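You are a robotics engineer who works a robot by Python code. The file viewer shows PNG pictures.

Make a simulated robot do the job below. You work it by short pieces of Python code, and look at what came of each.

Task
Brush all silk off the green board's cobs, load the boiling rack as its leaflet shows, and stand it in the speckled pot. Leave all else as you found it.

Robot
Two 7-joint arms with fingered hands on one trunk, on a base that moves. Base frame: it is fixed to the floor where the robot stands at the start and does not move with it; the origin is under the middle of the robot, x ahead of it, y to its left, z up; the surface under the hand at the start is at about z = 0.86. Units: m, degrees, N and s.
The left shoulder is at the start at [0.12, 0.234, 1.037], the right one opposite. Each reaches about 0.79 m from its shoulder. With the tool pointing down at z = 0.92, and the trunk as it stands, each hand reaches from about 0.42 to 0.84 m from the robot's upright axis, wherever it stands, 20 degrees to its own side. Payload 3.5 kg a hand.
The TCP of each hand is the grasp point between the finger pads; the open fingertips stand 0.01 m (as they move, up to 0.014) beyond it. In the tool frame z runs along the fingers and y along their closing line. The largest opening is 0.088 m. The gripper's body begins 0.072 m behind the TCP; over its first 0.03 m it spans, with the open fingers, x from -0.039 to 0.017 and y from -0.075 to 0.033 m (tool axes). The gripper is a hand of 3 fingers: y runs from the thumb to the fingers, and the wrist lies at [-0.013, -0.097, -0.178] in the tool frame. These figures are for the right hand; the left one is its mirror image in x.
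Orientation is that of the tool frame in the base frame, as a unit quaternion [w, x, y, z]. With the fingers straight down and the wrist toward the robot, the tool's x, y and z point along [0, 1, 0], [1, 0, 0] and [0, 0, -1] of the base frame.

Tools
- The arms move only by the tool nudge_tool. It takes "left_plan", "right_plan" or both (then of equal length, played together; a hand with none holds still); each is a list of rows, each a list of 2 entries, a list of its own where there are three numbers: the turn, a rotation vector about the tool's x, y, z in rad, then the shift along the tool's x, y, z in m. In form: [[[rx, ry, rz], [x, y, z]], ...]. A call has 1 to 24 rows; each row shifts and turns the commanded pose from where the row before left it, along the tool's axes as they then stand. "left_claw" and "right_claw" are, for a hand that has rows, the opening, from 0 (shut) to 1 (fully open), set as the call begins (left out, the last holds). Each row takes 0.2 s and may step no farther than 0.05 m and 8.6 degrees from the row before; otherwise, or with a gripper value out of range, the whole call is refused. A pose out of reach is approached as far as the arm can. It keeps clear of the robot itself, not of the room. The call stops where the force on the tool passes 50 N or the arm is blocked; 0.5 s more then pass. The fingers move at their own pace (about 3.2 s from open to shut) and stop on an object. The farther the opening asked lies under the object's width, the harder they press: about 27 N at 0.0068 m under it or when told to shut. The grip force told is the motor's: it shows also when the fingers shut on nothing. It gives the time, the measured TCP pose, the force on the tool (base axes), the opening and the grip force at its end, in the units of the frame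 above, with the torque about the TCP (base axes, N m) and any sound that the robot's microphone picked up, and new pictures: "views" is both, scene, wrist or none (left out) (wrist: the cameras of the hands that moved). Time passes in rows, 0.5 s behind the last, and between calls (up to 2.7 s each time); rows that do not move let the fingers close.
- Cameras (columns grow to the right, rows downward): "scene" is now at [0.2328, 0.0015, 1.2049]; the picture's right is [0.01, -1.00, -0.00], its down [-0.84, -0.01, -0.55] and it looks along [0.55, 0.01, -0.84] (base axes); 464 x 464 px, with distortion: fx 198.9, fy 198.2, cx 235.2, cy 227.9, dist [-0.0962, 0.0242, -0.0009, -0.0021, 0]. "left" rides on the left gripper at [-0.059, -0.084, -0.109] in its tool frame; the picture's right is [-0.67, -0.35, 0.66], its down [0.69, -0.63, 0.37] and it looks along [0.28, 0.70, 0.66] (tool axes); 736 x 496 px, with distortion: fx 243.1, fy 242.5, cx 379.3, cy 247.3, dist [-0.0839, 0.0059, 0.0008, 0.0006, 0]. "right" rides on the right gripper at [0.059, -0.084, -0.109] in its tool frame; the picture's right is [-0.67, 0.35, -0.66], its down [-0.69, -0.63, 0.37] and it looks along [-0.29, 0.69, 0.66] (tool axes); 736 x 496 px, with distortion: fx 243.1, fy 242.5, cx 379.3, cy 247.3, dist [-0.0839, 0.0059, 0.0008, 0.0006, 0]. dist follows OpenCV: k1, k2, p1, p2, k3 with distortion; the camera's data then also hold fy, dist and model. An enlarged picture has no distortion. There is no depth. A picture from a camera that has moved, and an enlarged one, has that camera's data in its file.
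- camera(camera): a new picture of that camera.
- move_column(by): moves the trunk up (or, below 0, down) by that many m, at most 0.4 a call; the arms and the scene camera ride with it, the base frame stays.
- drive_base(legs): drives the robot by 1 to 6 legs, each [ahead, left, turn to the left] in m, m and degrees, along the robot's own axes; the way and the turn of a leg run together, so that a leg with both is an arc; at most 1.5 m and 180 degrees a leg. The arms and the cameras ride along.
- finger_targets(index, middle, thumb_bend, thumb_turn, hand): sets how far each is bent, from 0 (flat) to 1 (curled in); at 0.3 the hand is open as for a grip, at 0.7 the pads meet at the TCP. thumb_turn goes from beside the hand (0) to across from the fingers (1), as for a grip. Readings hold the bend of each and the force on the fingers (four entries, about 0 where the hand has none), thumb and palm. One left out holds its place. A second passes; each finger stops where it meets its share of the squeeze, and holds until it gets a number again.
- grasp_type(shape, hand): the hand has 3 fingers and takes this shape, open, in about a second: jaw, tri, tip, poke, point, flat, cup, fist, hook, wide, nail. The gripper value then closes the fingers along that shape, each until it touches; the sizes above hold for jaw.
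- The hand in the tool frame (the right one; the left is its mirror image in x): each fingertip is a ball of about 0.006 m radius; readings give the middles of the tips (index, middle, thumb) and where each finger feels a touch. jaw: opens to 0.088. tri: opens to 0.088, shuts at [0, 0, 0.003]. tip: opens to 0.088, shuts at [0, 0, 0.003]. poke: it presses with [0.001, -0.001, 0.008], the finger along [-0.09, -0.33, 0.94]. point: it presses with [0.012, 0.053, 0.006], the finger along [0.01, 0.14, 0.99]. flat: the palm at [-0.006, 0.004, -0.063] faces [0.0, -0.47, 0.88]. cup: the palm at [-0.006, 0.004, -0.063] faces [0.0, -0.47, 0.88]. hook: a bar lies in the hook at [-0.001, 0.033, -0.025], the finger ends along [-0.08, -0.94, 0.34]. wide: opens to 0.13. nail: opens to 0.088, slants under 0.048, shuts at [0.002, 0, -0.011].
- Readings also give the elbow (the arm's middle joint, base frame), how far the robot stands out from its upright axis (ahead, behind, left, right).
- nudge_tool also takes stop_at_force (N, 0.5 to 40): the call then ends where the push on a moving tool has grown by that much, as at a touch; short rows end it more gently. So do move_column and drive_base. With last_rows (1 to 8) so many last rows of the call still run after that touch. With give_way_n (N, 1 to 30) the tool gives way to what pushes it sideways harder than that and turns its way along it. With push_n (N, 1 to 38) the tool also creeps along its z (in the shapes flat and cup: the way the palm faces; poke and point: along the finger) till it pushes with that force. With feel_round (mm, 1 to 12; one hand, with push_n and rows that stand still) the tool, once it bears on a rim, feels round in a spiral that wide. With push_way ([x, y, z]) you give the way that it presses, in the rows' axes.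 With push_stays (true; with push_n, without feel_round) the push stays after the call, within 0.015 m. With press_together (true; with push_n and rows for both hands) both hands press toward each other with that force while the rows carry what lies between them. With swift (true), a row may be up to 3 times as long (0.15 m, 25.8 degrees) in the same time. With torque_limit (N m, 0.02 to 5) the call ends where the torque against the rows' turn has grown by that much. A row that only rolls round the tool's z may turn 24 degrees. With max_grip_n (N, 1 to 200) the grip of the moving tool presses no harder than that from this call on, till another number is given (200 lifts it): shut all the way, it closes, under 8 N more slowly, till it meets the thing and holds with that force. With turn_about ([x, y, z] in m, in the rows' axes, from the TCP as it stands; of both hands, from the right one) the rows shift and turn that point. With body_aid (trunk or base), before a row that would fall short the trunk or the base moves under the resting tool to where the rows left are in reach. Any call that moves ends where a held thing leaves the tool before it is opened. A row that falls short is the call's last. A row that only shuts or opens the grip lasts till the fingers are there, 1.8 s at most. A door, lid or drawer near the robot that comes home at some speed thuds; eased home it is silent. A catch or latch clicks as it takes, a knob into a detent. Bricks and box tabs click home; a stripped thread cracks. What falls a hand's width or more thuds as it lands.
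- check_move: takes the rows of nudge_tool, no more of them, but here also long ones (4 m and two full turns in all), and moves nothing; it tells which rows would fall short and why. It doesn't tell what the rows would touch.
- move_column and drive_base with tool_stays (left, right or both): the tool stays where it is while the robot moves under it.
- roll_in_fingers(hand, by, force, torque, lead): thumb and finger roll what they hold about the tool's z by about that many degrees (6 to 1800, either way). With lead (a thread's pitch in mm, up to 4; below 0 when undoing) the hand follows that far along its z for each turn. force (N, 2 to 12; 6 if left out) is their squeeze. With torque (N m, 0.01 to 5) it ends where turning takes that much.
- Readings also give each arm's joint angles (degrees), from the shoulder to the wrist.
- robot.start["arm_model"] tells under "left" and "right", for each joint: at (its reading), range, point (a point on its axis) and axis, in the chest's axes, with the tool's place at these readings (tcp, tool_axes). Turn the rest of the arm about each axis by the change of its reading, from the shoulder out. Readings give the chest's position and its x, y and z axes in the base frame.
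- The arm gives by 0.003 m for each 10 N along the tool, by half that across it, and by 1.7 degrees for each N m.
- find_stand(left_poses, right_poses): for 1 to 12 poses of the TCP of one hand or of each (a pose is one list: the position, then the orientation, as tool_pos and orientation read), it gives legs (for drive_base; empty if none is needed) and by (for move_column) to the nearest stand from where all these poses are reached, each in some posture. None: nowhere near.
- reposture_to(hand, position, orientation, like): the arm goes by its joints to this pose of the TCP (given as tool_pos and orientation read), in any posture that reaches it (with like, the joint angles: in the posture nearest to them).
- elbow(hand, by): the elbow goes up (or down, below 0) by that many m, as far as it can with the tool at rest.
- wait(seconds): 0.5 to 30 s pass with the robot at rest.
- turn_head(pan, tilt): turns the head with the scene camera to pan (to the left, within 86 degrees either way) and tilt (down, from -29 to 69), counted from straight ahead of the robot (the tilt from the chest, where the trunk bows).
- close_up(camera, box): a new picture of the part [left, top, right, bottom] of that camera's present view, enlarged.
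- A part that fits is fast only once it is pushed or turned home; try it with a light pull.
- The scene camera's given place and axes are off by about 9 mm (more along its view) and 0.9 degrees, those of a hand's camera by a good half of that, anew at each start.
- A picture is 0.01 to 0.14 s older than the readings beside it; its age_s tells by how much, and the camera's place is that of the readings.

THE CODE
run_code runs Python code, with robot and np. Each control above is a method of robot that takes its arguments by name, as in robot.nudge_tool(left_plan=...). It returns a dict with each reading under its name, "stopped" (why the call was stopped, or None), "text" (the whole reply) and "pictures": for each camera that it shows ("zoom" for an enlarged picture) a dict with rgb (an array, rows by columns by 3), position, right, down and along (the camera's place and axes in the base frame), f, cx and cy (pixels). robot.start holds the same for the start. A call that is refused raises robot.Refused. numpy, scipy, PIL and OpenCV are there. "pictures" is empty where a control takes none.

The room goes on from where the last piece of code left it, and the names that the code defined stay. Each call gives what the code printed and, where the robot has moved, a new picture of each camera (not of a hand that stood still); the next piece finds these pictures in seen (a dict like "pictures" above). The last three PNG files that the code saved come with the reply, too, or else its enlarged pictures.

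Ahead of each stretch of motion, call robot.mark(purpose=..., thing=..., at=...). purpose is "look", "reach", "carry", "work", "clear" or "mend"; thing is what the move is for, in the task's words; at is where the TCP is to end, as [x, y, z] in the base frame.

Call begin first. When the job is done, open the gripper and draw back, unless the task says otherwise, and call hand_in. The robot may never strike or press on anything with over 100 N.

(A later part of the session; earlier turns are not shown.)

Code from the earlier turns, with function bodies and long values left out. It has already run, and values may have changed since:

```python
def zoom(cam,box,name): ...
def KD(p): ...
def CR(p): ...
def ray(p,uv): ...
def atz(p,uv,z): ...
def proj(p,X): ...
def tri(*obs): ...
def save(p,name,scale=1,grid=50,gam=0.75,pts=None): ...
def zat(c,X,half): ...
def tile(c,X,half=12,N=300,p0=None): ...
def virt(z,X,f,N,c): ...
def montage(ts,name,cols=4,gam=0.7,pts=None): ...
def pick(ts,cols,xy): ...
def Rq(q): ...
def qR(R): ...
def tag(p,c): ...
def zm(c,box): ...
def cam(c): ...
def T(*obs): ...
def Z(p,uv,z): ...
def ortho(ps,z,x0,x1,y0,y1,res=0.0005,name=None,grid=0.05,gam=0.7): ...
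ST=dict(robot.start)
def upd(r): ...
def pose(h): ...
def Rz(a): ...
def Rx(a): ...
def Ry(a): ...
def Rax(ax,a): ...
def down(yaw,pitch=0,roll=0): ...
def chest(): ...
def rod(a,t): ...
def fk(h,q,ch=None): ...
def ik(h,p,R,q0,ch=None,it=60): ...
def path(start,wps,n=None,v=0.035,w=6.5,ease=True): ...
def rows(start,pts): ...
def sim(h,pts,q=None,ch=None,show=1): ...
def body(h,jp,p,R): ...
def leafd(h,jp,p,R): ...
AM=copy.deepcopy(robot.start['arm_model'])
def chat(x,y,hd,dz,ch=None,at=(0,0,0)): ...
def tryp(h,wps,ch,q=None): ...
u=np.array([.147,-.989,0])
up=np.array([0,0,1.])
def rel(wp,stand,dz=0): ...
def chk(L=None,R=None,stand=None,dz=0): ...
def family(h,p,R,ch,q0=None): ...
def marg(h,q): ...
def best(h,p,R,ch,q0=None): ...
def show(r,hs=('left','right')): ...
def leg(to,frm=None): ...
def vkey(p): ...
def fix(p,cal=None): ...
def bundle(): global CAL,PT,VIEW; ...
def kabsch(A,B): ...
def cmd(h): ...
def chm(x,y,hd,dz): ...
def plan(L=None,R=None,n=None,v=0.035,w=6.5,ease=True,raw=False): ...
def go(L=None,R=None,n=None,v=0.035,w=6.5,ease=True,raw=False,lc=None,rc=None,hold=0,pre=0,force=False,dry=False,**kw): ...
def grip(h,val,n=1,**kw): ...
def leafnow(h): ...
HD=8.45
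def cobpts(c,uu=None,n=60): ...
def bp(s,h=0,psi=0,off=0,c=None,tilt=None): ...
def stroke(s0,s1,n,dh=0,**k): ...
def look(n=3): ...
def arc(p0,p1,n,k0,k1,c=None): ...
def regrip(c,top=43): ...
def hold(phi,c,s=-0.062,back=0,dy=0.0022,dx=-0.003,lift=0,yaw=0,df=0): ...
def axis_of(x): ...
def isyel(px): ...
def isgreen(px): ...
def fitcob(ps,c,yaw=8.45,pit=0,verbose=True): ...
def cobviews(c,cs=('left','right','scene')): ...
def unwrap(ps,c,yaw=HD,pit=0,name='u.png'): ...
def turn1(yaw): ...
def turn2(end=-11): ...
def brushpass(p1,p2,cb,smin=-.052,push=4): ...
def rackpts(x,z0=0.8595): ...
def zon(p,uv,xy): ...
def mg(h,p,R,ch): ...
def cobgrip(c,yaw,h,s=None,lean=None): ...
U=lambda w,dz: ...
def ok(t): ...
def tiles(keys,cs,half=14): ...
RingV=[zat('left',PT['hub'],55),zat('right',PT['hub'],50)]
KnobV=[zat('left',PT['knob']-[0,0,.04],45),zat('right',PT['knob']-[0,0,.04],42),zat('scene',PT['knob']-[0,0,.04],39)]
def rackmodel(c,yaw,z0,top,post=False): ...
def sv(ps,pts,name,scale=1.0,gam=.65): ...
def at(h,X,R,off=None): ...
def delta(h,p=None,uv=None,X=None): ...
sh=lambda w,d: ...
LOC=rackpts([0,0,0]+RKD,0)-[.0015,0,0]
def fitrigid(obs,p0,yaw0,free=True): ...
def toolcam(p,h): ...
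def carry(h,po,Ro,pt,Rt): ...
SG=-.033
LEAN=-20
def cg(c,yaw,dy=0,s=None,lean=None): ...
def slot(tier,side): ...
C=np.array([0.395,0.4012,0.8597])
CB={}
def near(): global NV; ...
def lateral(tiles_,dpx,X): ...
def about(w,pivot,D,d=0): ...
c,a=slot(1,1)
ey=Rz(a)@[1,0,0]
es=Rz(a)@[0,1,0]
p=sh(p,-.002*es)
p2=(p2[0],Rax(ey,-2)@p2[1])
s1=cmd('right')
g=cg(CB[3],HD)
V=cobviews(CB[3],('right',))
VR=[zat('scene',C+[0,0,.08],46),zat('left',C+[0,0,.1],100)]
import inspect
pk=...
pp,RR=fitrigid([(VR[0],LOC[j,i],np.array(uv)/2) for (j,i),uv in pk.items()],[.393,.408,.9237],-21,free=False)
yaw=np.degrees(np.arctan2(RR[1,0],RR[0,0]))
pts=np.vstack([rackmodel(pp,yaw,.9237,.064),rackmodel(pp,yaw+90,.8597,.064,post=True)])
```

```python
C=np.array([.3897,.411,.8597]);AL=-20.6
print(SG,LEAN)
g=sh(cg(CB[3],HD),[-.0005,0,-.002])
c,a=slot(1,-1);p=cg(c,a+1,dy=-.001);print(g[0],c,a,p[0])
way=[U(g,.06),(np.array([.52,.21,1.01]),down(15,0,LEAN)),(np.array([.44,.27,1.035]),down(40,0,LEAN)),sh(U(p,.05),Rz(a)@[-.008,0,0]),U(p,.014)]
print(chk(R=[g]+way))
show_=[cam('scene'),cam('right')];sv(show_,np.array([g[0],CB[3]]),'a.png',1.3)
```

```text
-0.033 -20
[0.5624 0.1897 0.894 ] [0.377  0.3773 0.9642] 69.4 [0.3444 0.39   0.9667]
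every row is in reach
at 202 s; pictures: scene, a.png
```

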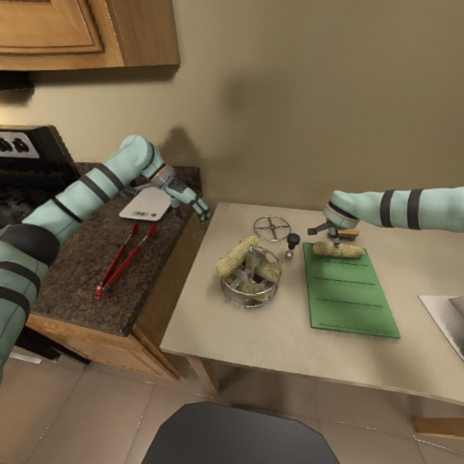

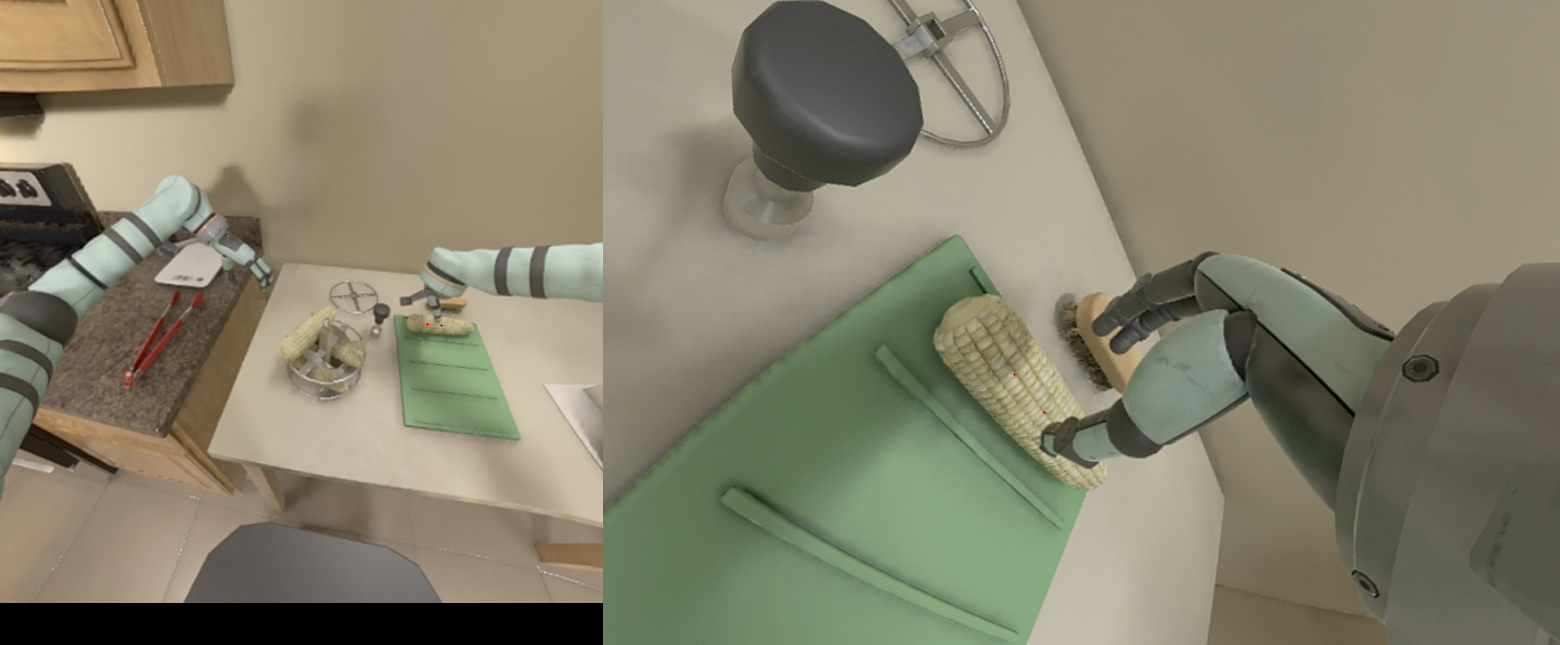

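```python
robot.mark(purpose='reach',thing='cob',at=[float(x) for x in g[0]])
go(R=[U(g,.02),g],n=4)
r=grip('right',0,2)
print(r['text'][:900])
```

```text
t 202.7 stopped None base [-0.0841, 0.3036, 7.8] chest [-0.077, 0.3046, 1.1721]
r [0.5618, 0.1876, 0.8942] [0.132, 0.643, 0.746, -0.115] F [0.3, 0.3, 0.1] T [-0.01, -0.03, 0.02] gap 0.055 g 0.0 [0.0, 0.0, 0.1, 0.0, 0.1, 0.0] q [98.1, 43.6, -109.9, 82.2, -142.8, 67.1, -125.6] elb [0.3079, 0.0232, 1.2175]
  > right joints allow a turn about the tool's z of: [80.0, -30.0]
t 204.4 stopped None base [-0.0841, 0.3036, 7.8] chest [-0.0769, 0.3045, 1.1721]
r [0.5627, 0.1873, 0.8921] [0.131, 0.643, 0.746, -0.114] F [0.4, 0.9, 0.5] T [0.01, -0.03, 0.02] gap 0.0324 g 25.0 [15.6, 8.7, 0.0, 0.0, 23.3, 0.1] q [98.0, 43.5, -109.9, 82.2, -142.9, 67.0, -125.5] elb [0.309, 0.0243, 1.2138]
  > left_mean force: [0.11, 0.1, 0.07]
  > right_mean force: [0.32, -0.09, 0.02]
  > right_touch: [[0.0035, 0.02, 0.0016], [-0.01, 0.0202, 0.0018], [-0.0003, -0.0219, 0.0]]
  > right joints allow a turn about the tool's z of: [80.0, -30.0]
t: 204.4
left_tool_pos: [0.4243, 0.5893, 1.0274]
left_orientation: [0.037, 0.999, 0.002, 0.036]
left_contact_force: [0.3, -0.8, 0.6]
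left_mean force: [0.11, 0.1, 0.07]
left_torque: [0.0, -0.02, 0.04]
left_finger_gap: 0.0531
left_grasp_force: 0.1
left_shape: jaw
left_bend: [0.45, 0.45, 0.46, 0.99]
left_finger forces: [0.1, 0.0, 0.1, 0.0, 0.0, 0.0]
left_fingertips: [[-0.0051, 0.0326, 0.0029], [0.01, 0.033, 0.0033], [0.0001, -0.0335, 0.0017]]
left_joint angles: [66.8, 55.6, -37.4, 75.9, 143.9, -105.1, -34.2]
left_elbow: [0.1492, 0.7613, 1.1251]
right_tool_pos: [0.5627, 0.1873, 0.8921]
right_orientation: [0.131, 0.643, 0.746, -0.114]
right_contact_force: [0.4, 0.9, 0.5]
right_mean force: [0.32, -0.09, 0.02]
right_torque: [0.01, -0.03, 0.02]
right_finger_gap: 0.0324
right_grasp_force: 25.0
right_shape: jaw
right_bend: [0.56, 0.54, 0.55, 1.0]
right_finger forces: [15.6, 8.7, 0.0, 0.0, 23.3, 0.
at 204 s; pictures: scene, right
```

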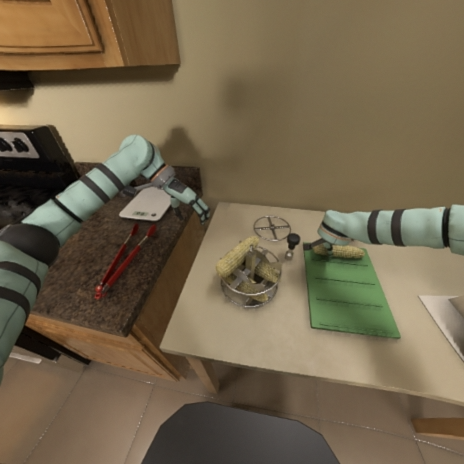

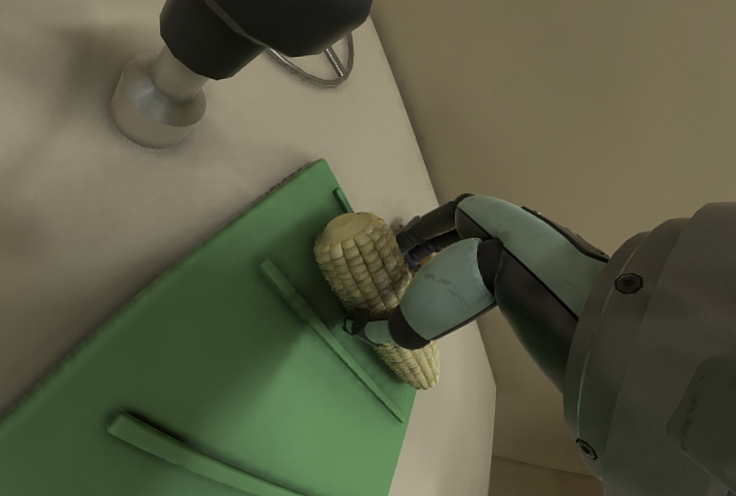

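```python
robot.mark(purpose='carry',thing='cob',at=[float(x) for x in p[0]])
way=[U(g,.05),(np.array([.53,.205,1.0]),down(13,0,LEAN)),(np.array([.44,.26,1.03]),down(38,0,LEAN)),sh(U(p,.05),Rz(a)@[-.018,0,0]),U(p,.014)]
r=go(R=way)
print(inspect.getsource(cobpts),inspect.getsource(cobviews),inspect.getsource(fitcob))
```

```text
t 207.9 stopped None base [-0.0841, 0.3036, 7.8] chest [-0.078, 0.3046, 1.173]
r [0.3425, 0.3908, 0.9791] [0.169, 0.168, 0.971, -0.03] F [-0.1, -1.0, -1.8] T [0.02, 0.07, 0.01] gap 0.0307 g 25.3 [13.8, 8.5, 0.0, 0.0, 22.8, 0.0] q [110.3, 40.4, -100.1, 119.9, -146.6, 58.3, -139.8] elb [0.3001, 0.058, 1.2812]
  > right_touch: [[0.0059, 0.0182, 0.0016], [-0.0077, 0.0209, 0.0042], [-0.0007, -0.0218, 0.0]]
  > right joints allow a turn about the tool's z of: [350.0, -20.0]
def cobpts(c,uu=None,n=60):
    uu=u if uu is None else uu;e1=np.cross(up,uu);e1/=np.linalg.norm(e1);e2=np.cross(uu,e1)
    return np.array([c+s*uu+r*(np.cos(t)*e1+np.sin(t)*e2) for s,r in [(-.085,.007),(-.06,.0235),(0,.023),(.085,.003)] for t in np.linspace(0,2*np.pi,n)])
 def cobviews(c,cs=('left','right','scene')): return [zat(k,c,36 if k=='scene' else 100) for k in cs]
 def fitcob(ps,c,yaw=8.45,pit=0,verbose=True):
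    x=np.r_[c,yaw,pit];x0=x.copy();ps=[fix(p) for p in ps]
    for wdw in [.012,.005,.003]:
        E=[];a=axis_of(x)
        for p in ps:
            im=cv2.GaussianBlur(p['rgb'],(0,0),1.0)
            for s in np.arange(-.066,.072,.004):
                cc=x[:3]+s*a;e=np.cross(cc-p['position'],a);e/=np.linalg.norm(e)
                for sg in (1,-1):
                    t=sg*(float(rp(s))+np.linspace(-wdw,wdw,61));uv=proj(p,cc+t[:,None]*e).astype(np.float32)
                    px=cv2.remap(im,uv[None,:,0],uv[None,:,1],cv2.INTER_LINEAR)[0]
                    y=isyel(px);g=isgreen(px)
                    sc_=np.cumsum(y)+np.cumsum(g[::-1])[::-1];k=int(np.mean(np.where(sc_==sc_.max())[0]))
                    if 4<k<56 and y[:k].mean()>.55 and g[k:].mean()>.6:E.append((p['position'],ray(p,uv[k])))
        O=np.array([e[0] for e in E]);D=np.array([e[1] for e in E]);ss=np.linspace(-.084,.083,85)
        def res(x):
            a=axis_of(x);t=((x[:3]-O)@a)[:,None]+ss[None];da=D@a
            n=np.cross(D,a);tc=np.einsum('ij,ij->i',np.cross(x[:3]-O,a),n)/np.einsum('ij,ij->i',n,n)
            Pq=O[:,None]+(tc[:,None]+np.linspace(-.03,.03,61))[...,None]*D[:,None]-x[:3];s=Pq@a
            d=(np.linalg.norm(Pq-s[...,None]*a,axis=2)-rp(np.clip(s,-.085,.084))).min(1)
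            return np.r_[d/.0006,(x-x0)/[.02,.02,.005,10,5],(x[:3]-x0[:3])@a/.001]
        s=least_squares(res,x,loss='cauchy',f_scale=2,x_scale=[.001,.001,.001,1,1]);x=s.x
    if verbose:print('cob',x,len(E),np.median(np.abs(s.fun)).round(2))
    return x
at 208 s; pictures: scene, right
```

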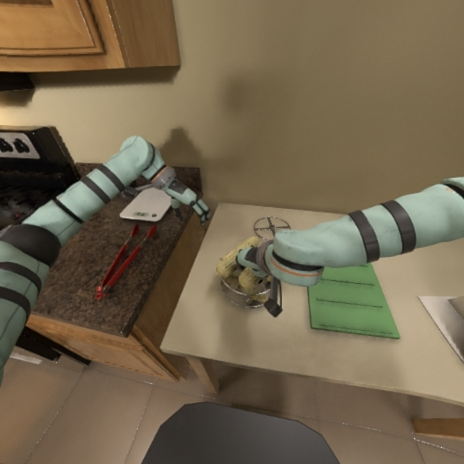

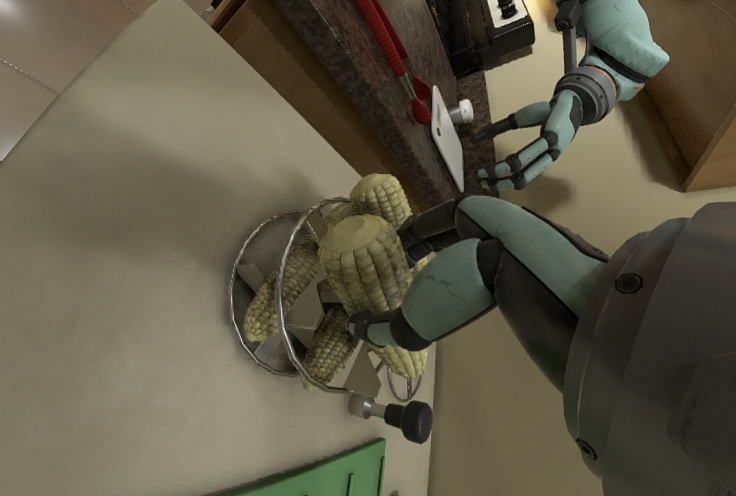

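```python
ey=Rz(a)@[1,0,0];es=Rz(a)@[0,1,0]
V=[zat('scene',c,45),zat('right',c+[0,0,0.0],150),zat('left',c,120)]
print(u)
pts=np.vstack([rackmodel(C,AL,.9237,.064),cobpts(c+[0,0,.013],-es)])
sv(V[:2],pts,'a.png',1.5);sv(V[2:],pts,'b.png',1.5)
```

```text
[ 0.147 -0.989  0.   ]
at 208 s; pictures: a.png, b.png
```

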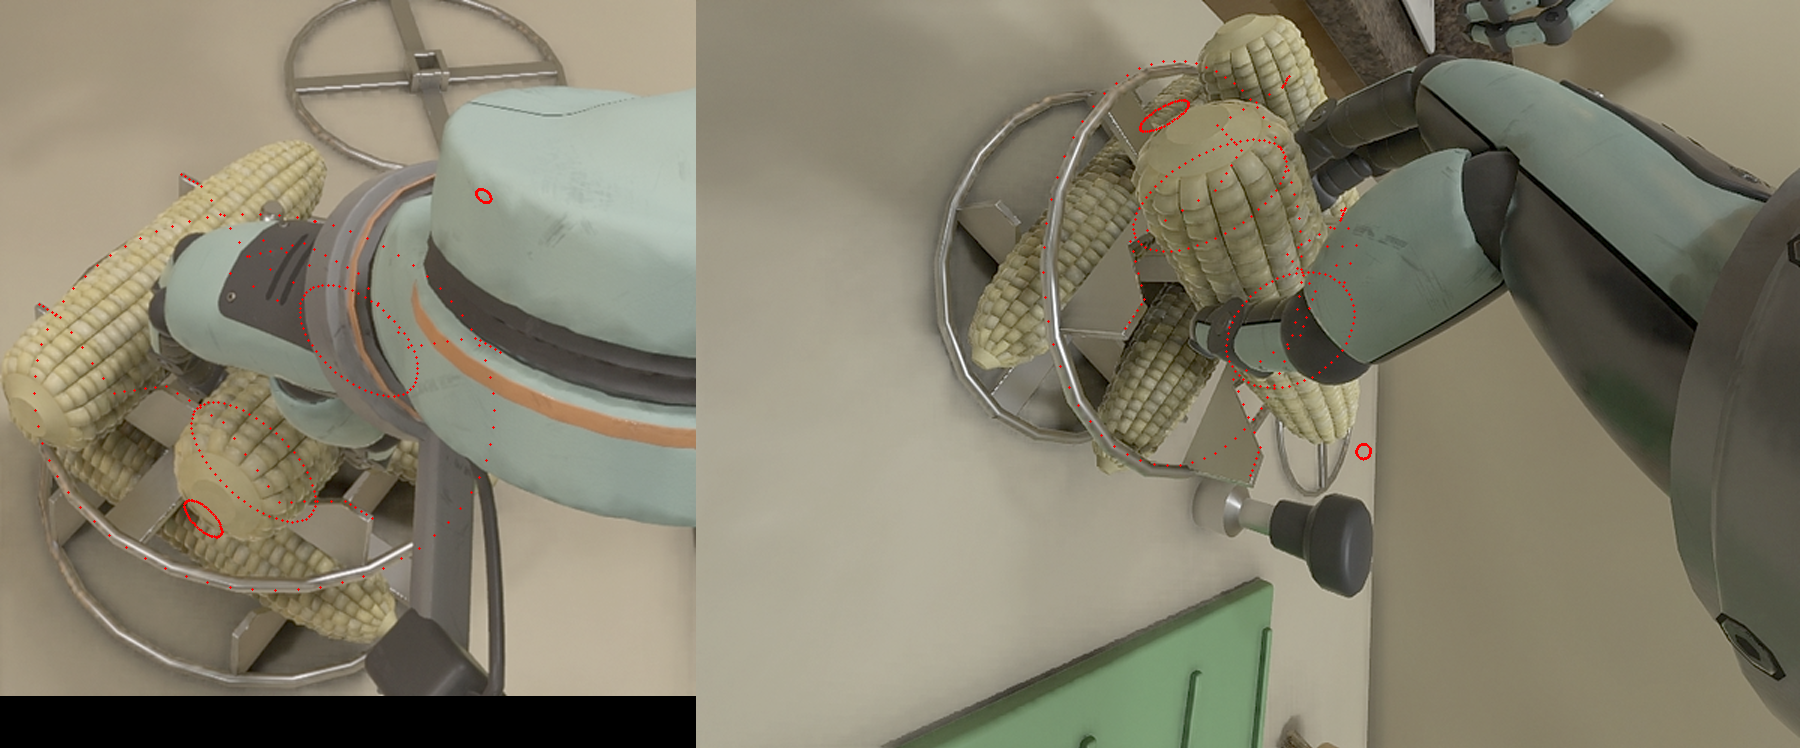

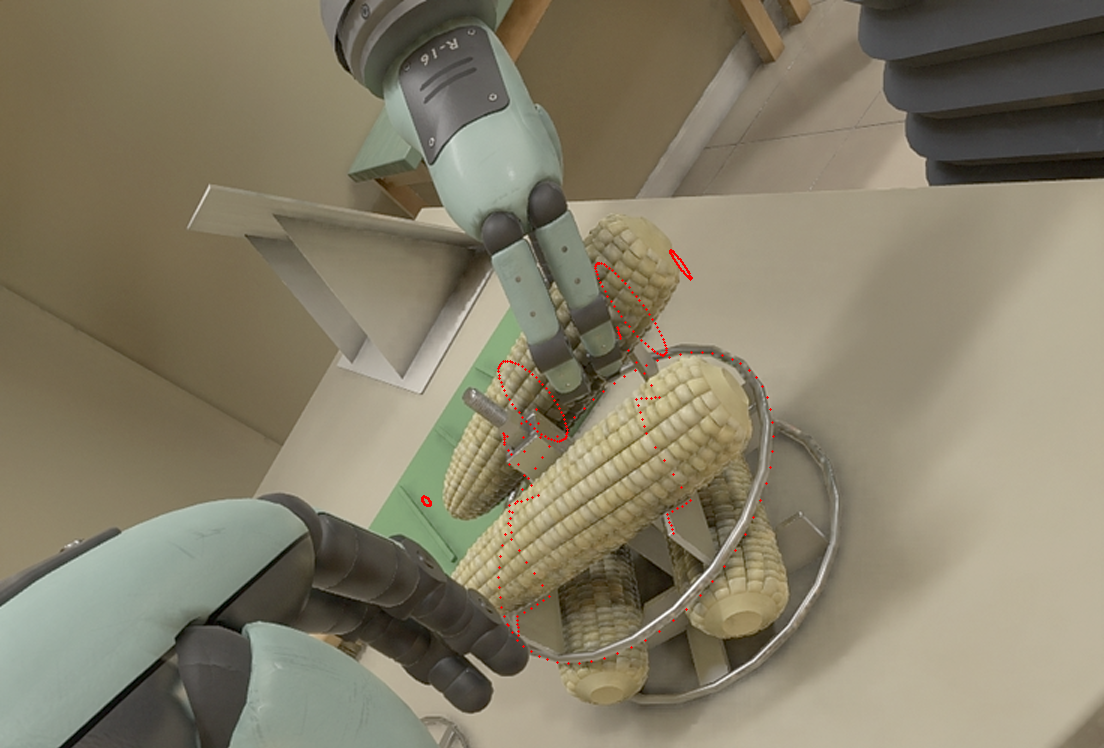

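```python
B_,e=T((V[0],np.array((221,505))/1.5),(V[1],np.array((1195-696,137))/1.5),(V[2],np.array((655,240))/1.5));print(B_,e,(B_-c)@ey,(B_-c)@es,(B_-c)[2])
T_,e=T((V[1],np.array((1330-696,432))/1.5),(V[2],np.array((457,505))/1.5));print(T_,e,(T_-c)@ey,(T_-c)@es,(T_-c)[2])
print(np.linalg.norm(T_-B_),np.degrees(np.arcsin((T_-B_)[2]/np.linalg.norm(T_-B_))))
P,R=pose('right')
for t in ST['right_fingertips']:
    X=P+R@t;print(((X-c)@ey).round(4),((X-c)@es).round(4),X[2].round(4))
uu=(T_-B_)/np.linalg.norm(T_-B_)
pts=np.vstack([cobpts(B_+.085*uu,uu)])
sv(V[1:],pts,'a.png',1.3)
```

```text
[0.2975 0.4003 0.9889] [0.0016, 0.0017, 0.0003] -0.006424446809015957 0.08252329387758912 0.024715993185603025
[0.4484 0.352  0.964 ] [0.0012, 0.0012] 0.001428208583499243 -0.07571700541064189 -0.0002493777685336207
0.16038991945387393 -8.954741966004793
0.0215 0.0437 0.9738
0.0241 0.0278 0.9789
-0.0241 0.0349 0.9781
at 208 s; pictures: a.png
```

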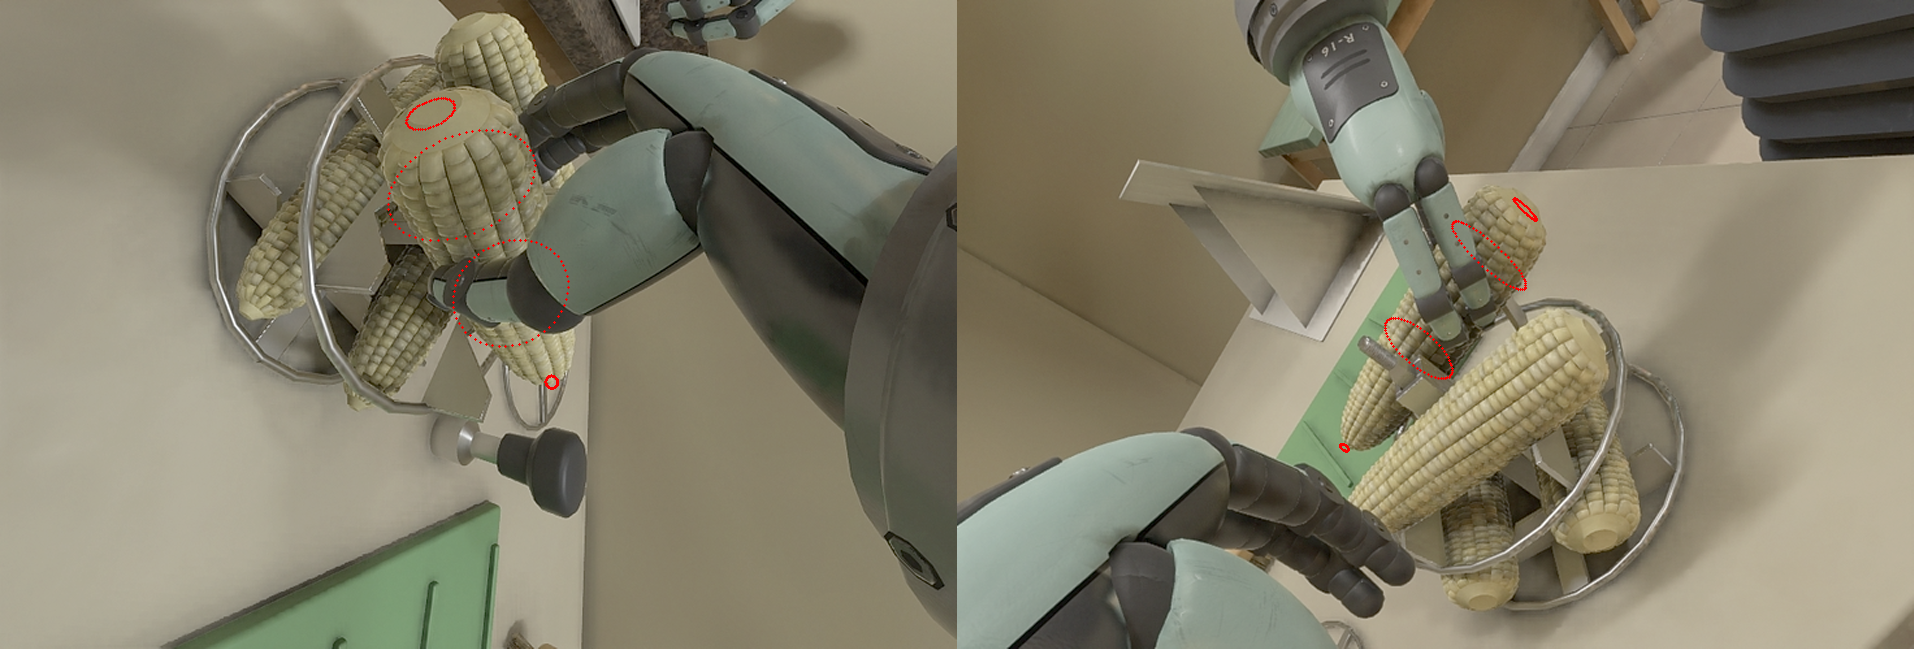

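```python
w=about(cmd('right'),cmd('right')[0],Rz(-2),.0025*ey-.002*es+np.array([0,0,-.0085]))
print(cmd('right')[0],w[0])
r=go(R=[w],n=3,stop_at_force=3.5)
P,R=pose('right')
for t in ST['right_fingertips']:
    X=P+R@t;print(((X-c)@ey).round(4),((X-c)@es).round(4),X[2].round(4))
V=[zat('right',c+[0,0,0.0],150),zat('left',c,120)]
sv(V,rackmodel(C,AL,.9237,.064),'a.png',1.3)
```

```text
[0.3441 0.39   0.9804] [0.3469 0.3917 0.9719]
t 208.8 stopped None base [-0.0841, 0.3036, 7.8] chest [-0.0782, 0.3046, 1.173]
r [0.3468, 0.3934, 0.9713] [0.17, 0.184, 0.968, -0.032] F [0.3, 1.0, -2.6] T [0.0, 0.01, -0.01] gap 0.0307 g 24.7 [13.5, 8.0, 0.0, 0.0, 21.7, 0.0] q [109.5, 39.2, -100.4, 118.7, -148.3, 59.7, -138.2] elb [0.2993, 0.0654, 1.2737]
  > right_touch: [[0.0061, 0.0184, 0.0025], [-0.008, 0.02, 0.004], [0.0014, -0.0215, 0.0024]]
  > right joints allow a turn about the tool's z of: [350.0, -20.0]
0.0256 0.0399 0.9661
0.0268 0.024 0.9719
-0.0207 0.0358 0.969
at 209 s; pictures: scene, right, a.png
```

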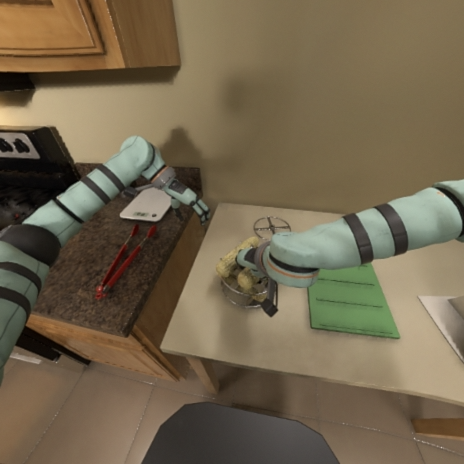

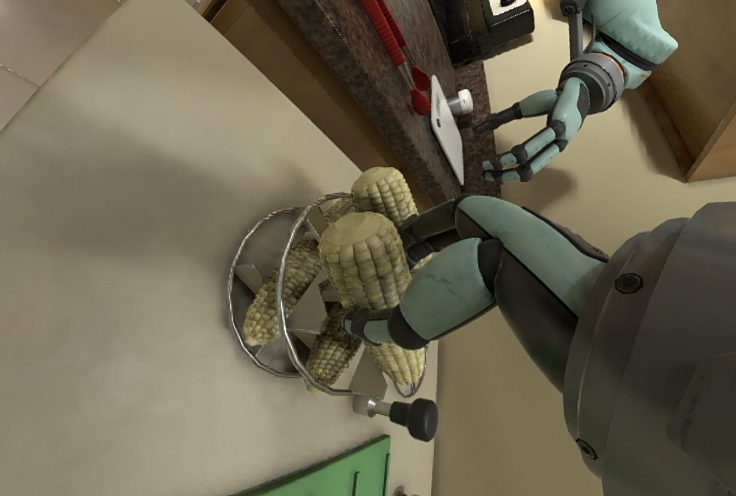

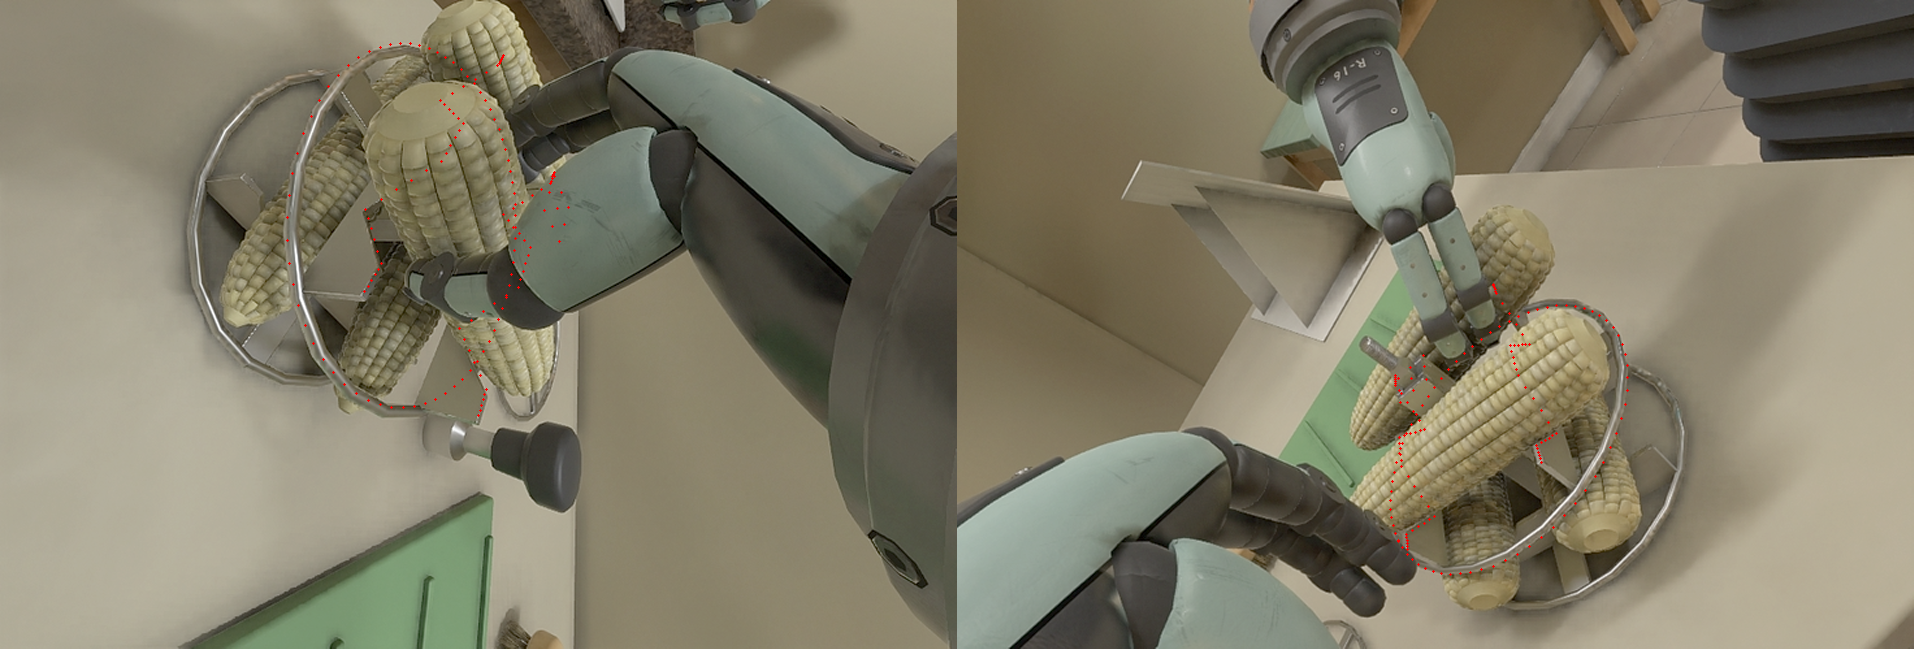

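```python
robot.mark(purpose='clear',thing='cob',at=[float(x) for x in w[0]+[0,0,.08]])
w1=sh(w,[0,0,-.0015])
r=go(R=[w1],n=1,rc=.57,hold=4)
V=[zat('right',c+[0,0,0.0],150),zat('left',c,120)]
sv(V,rackmodel(C,AL,.9237,.064),'a.png',1.3)
```

```text
t 210.3 stopped None base [-0.0841, 0.3036, 7.8] chest [-0.0784, 0.3045, 1.173]
r [0.3467, 0.3925, 0.9698] [0.17, 0.184, 0.968, -0.033] F [-0.2, 0.1, 0.4] T [0.02, 0.0, -0.01] gap 0.0506 g 0.0 [0.1, 0.1, 0.0, 0.0, 0.0, 0.0] q [109.4, 39.1, -100.5, 118.5, -148.3, 59.6, -138.2] elb [0.299, 0.0638, 1.2718]
  > left_mean force: [-0.01, 0.02, -0.05]
  > right_mean force: [0.03, 0.12, -0.63]
  > right joints allow a turn about the tool's z of: [350.0, -20.0]
at 210 s; pictures: scene, right, a.png
```

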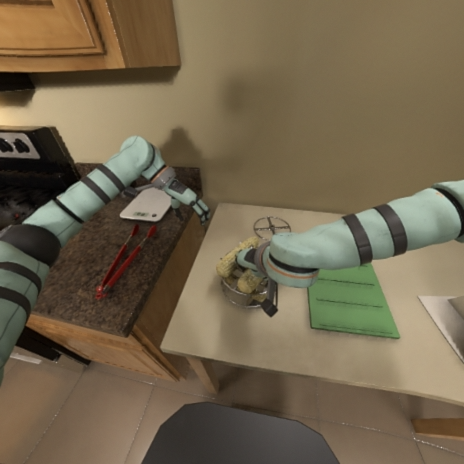

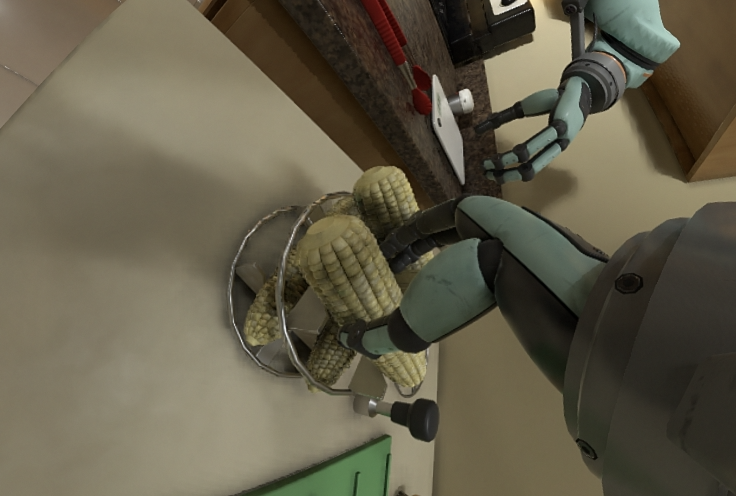

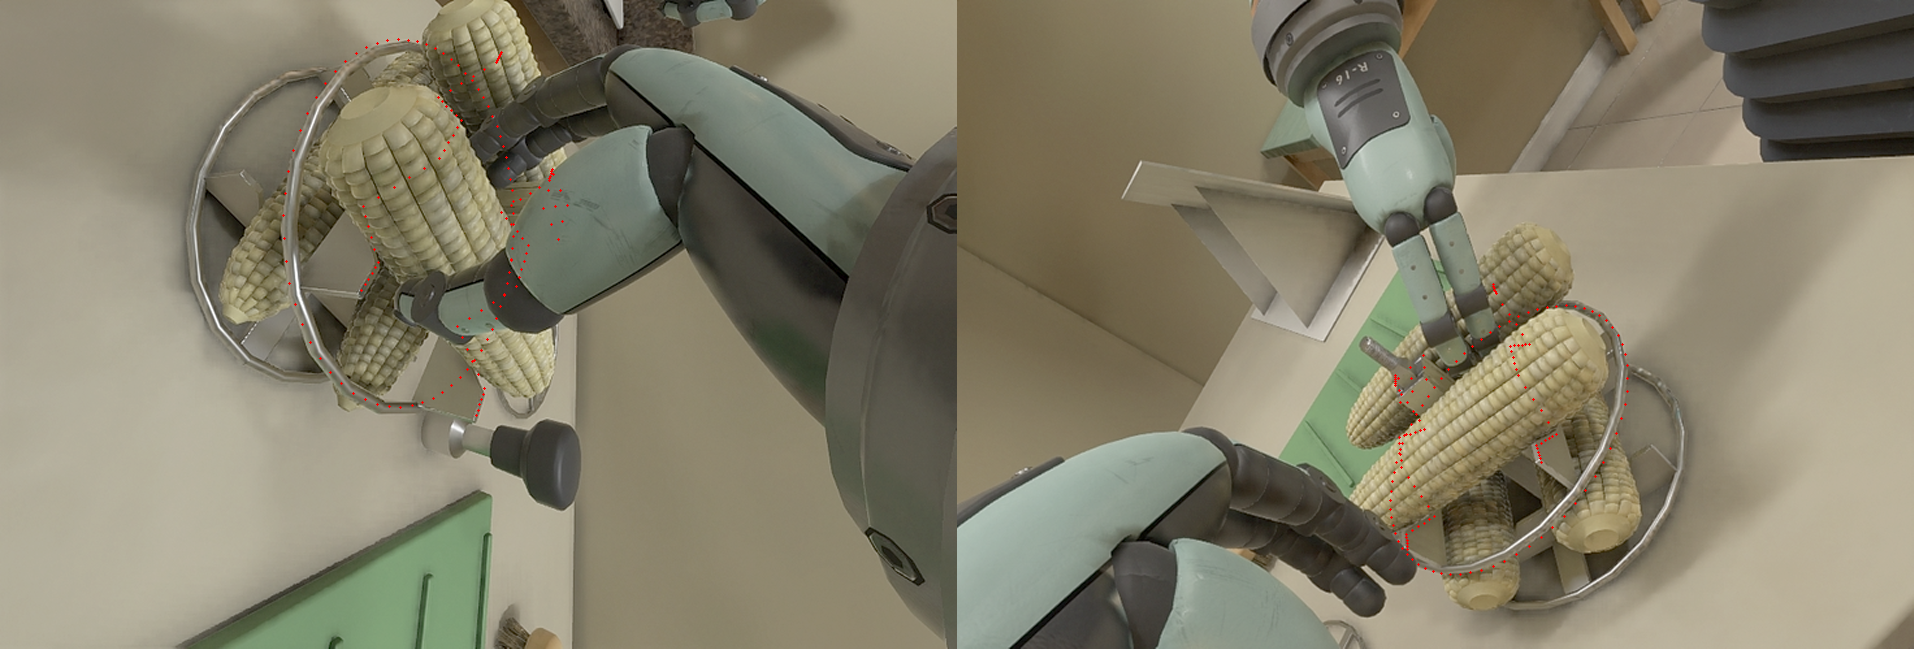

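```python
tl=[('hub scene',tile('scene',PT['hub'],22,600)),('hub left',tile('left',PT['hub'],50,600)),('knob right',tile('right',PT['knob']-[0,0,.05],55,600))]
montage([t for t in tl if t[1] is not None],'a.png',cols=3,gam=.7)
sv(RingV,None,'b.png',1.2)
sv(KnobV,None,'c.png',1.2)
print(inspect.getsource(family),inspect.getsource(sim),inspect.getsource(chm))
```

```text
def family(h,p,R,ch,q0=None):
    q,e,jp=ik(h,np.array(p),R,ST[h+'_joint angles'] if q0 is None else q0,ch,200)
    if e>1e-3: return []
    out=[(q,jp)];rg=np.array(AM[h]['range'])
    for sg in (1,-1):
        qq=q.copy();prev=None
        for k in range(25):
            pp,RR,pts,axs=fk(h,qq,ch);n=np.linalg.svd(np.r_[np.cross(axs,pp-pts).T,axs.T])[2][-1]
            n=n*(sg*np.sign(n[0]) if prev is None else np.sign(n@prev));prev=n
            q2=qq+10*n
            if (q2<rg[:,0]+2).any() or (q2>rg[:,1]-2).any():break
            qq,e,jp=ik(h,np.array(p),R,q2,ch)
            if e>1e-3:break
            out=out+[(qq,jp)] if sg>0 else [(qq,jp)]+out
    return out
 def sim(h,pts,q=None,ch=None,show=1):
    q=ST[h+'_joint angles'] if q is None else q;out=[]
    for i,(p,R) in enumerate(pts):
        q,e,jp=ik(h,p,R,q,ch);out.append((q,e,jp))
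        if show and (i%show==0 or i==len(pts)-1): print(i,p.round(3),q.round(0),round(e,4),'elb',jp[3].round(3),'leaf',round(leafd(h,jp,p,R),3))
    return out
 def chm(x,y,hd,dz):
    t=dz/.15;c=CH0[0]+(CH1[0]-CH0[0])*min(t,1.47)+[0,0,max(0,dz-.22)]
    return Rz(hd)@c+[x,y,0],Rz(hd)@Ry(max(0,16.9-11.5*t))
at 210 s; pictures: a.png, b.png
```

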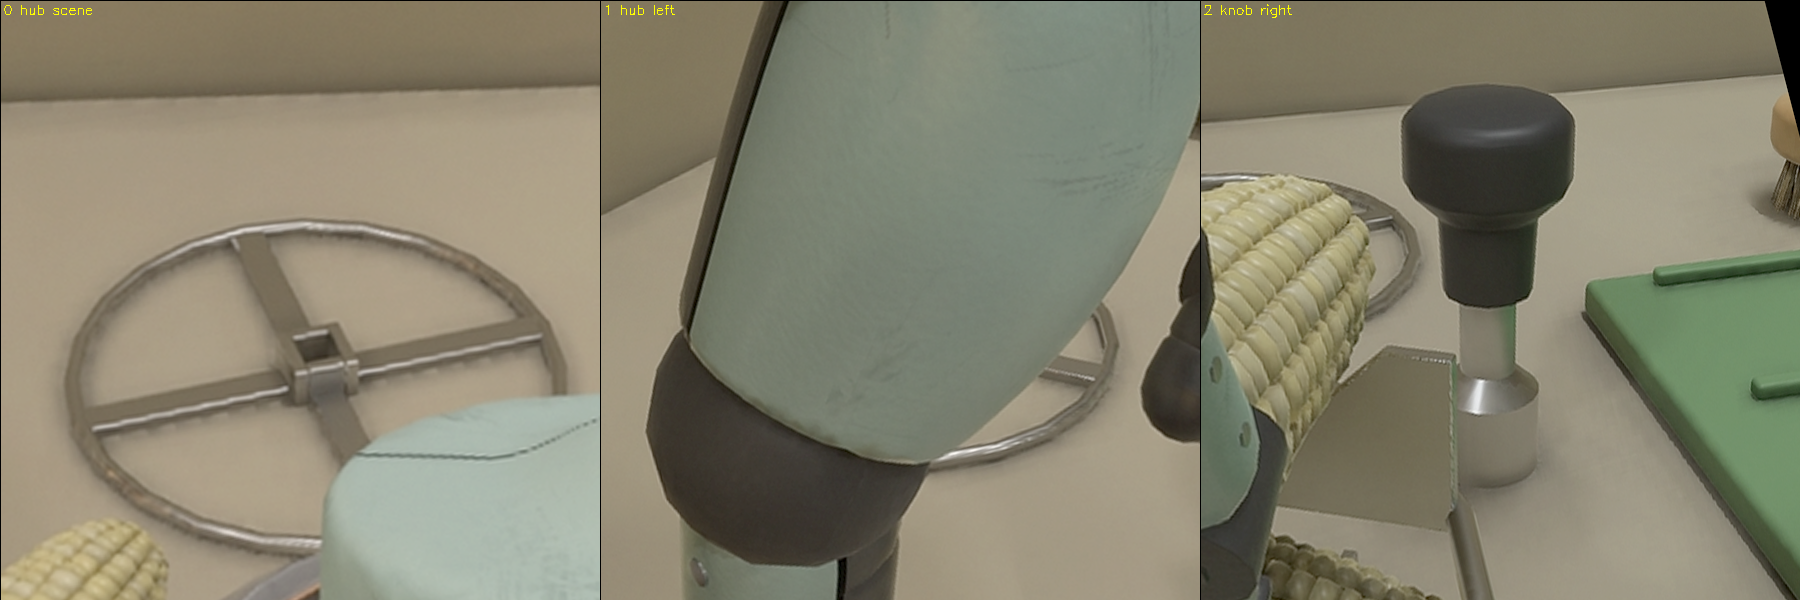

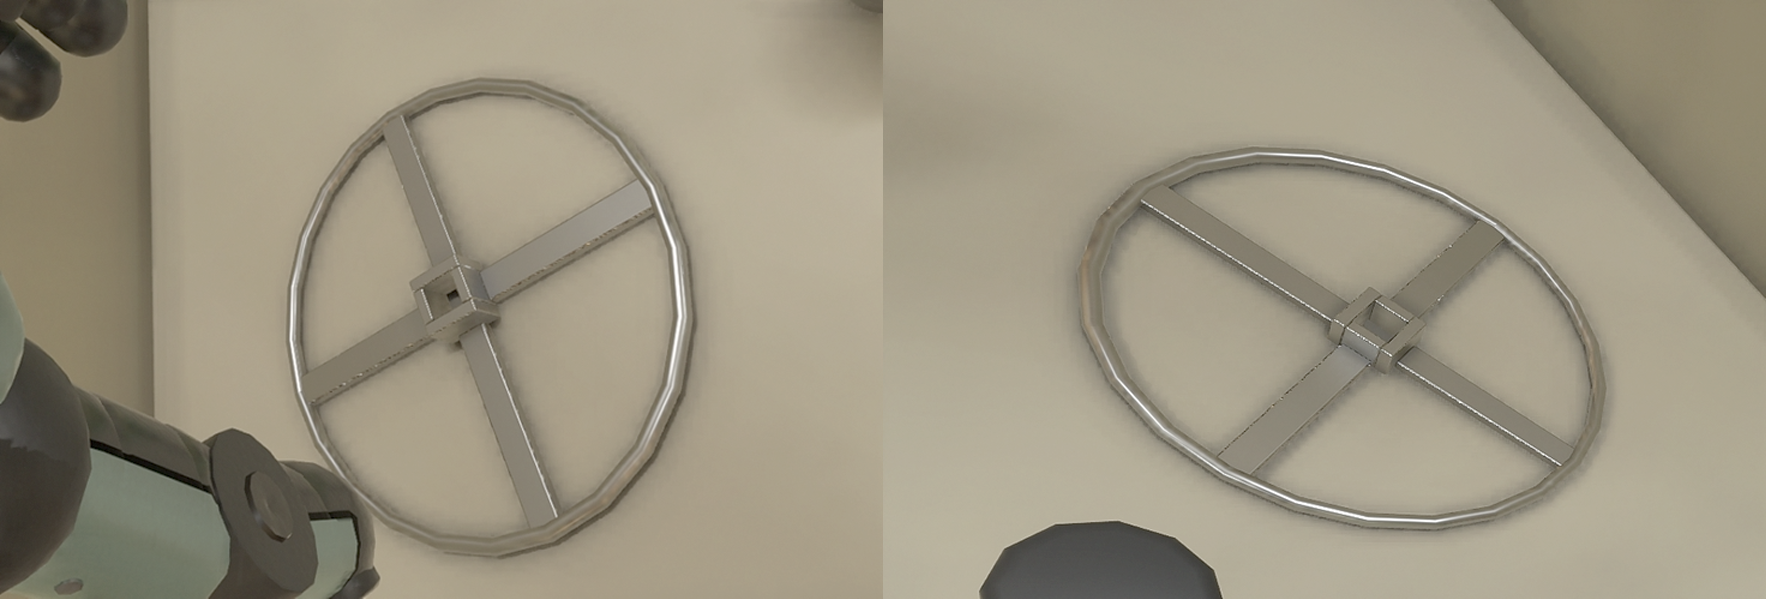

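```python
x,y,hd=ST['robot x, y, heading']
print([k for k in ST.keys()])
print(chm(x,y,hd,.13)[0],chm(x,y,hd,.14)[0])
hub=np.array([.648,.390,.8695])
gr=at('right',hub,down(21))
for dz in (.13,.1,.07,.04,0):
    ch=chm(x,y,hd,dz)
    for nm,wv in [('ring21',gr),('ring-69',at('right',hub,down(-69))),('place69',at('right',C+[0,0,.175],down(69.4))),('place-20',at('right',C+[0,0,.175],down(-20.6)))]:
        F=family('right',wv[0],wv[1],ch)
        print(dz,nm,len(F),[f[0].round(0).tolist() for f in (F[:1]+F[-1:])])
print(AM['right']['range'],AM['left']['range'])
print(chk(R=[U(w1,.08),(np.array([.5,.39,1.04]),down(40,0,-10)),U(gr,.05),gr]))
```

```text
['stopped', 'text', 't', 'left_tool_pos', 'left_orientation', 'left_contact_force', 'left_torque', 'left_finger_gap', 'left_grasp_force', 'left_shape', 'left_bend', 'left_finger forces', 'left_fingertips', 'left_joint angles', 'left_elbow', 'right_tool_pos', 'right_orientation', 'right_contact_force', 'right_torque', 'right_finger_gap', 'right_grasp_force', 'right_shape', 'right_bend', 'right_finger forces', 'right_fingertips', 'right_joint angles', 'right_elbow', 'trunk travel left (down, up)', 'robot x, y, heading', 'stands out', 'chest position', 'chest axes', 'head pan, tilt', 'pictures', 'arm_model', "right joints allow a turn about the tool's z of", 'left_mean force', 'right_mean force', 'right_touch', "left joints allow a turn about the tool's z of", 'left_touch', 'stopped in row 4 (right hand)', 'stopped in row 3 (right hand)', 'stopped in row 17 (left hand)']
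[-0.0757  0.3061  1.1735] [-0.0796  0.3056  1.1842]
0.13 ring21 0 []
0.13 ring-69 0 []
0.13 place69 0 []
0.13 place-20 17 [[106.0, 22.0, -80.0, 91.0, -157.0, 127.0, -108.0], [157.0, -0.0, -143.0, 90.0, -57.0, 48.0, -88.0]]
0.1 ring21 0 []
0.1 ring-69 0 []
0.1 place69 0 []
0.1 place-20 18 [[110.0, 24.0, -75.0, 93.0, -161.0, 135.0, -114.0], [164.0, 3.0, -142.0, 92.0, -54.0, 51.0, -92.0]]
0.07 ring21 8 [[98.0, 13.0, -82.0, 26.0, -115.0, 55.0, -169.0], [107.0, 11.0, -126.0, 26.0, -63.0, 43.0, -170.0]]
0.07 ring-69 0 []
0.07 place69 0 []
0.07 place-20 16 [[117.0, 26.0, -75.0, 94.0, -158.0, 138.0, -116.0], [166.0, 11.0, -135.0, 93.0, -66.0, 61.0, -92.0]]
0.04 ring21 15 [[95.0, 19.0, -58.0, 41.0, -144.0, 71.0, -169.0], [120.0, 14.0, -142.0, 40.0, -45.0, 36.0, -166.0]]
0.04 ring-69 0 []
0.04 place69 0 []
0.04 place-20 15 [[121.0, 27.0, -71.0, 94.0, -161.0, 145.0, -122.0], [166.0, 19.0, -128.0, 94.0, -76.0, 73.0, -93.0]]
0 ring21 16 [[98.0, 24.0, -54.0, 51.0, -150.0, 81.0, -170.0], [131.0, 19.0, -141.0, 51.0, -49.0, 36.0, -161.0]]
0 ring-69 0 []
0 place69 0 []
0 place-20 12 [[131.0, 29.0, -71.0, 93.0, -158.0, 149.0, -126.0], [165.0, 27.0, -115.0, 93.0, -92.0, 91.0, -98.0]]
[[-66.0, 170.0], [-23.0, 147.0], [-147.0, 147.0], [2.0, 144.0], [-164.0, 164.0], [-164.0, 164.0], [-172.0, 172.0]] [[-66.0, 170.0], [-23.0, 147.0], [-147.0, 147.0], [2.0, 144.0], [-164.0, 164.0], [-164.0, 164.0], [-172.0, 172.0]]
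right hand would fall short: row 3, 4 (row 3: joint 7 at its end (1 is at the shoulder); short by 0.039 m and 4.0 degrees; the last pose is in reach with the trunk moved by -0.2 m; with body_aid the robot looks for a place from which the rows are in reach)
at 210 s; pictures: scene
```

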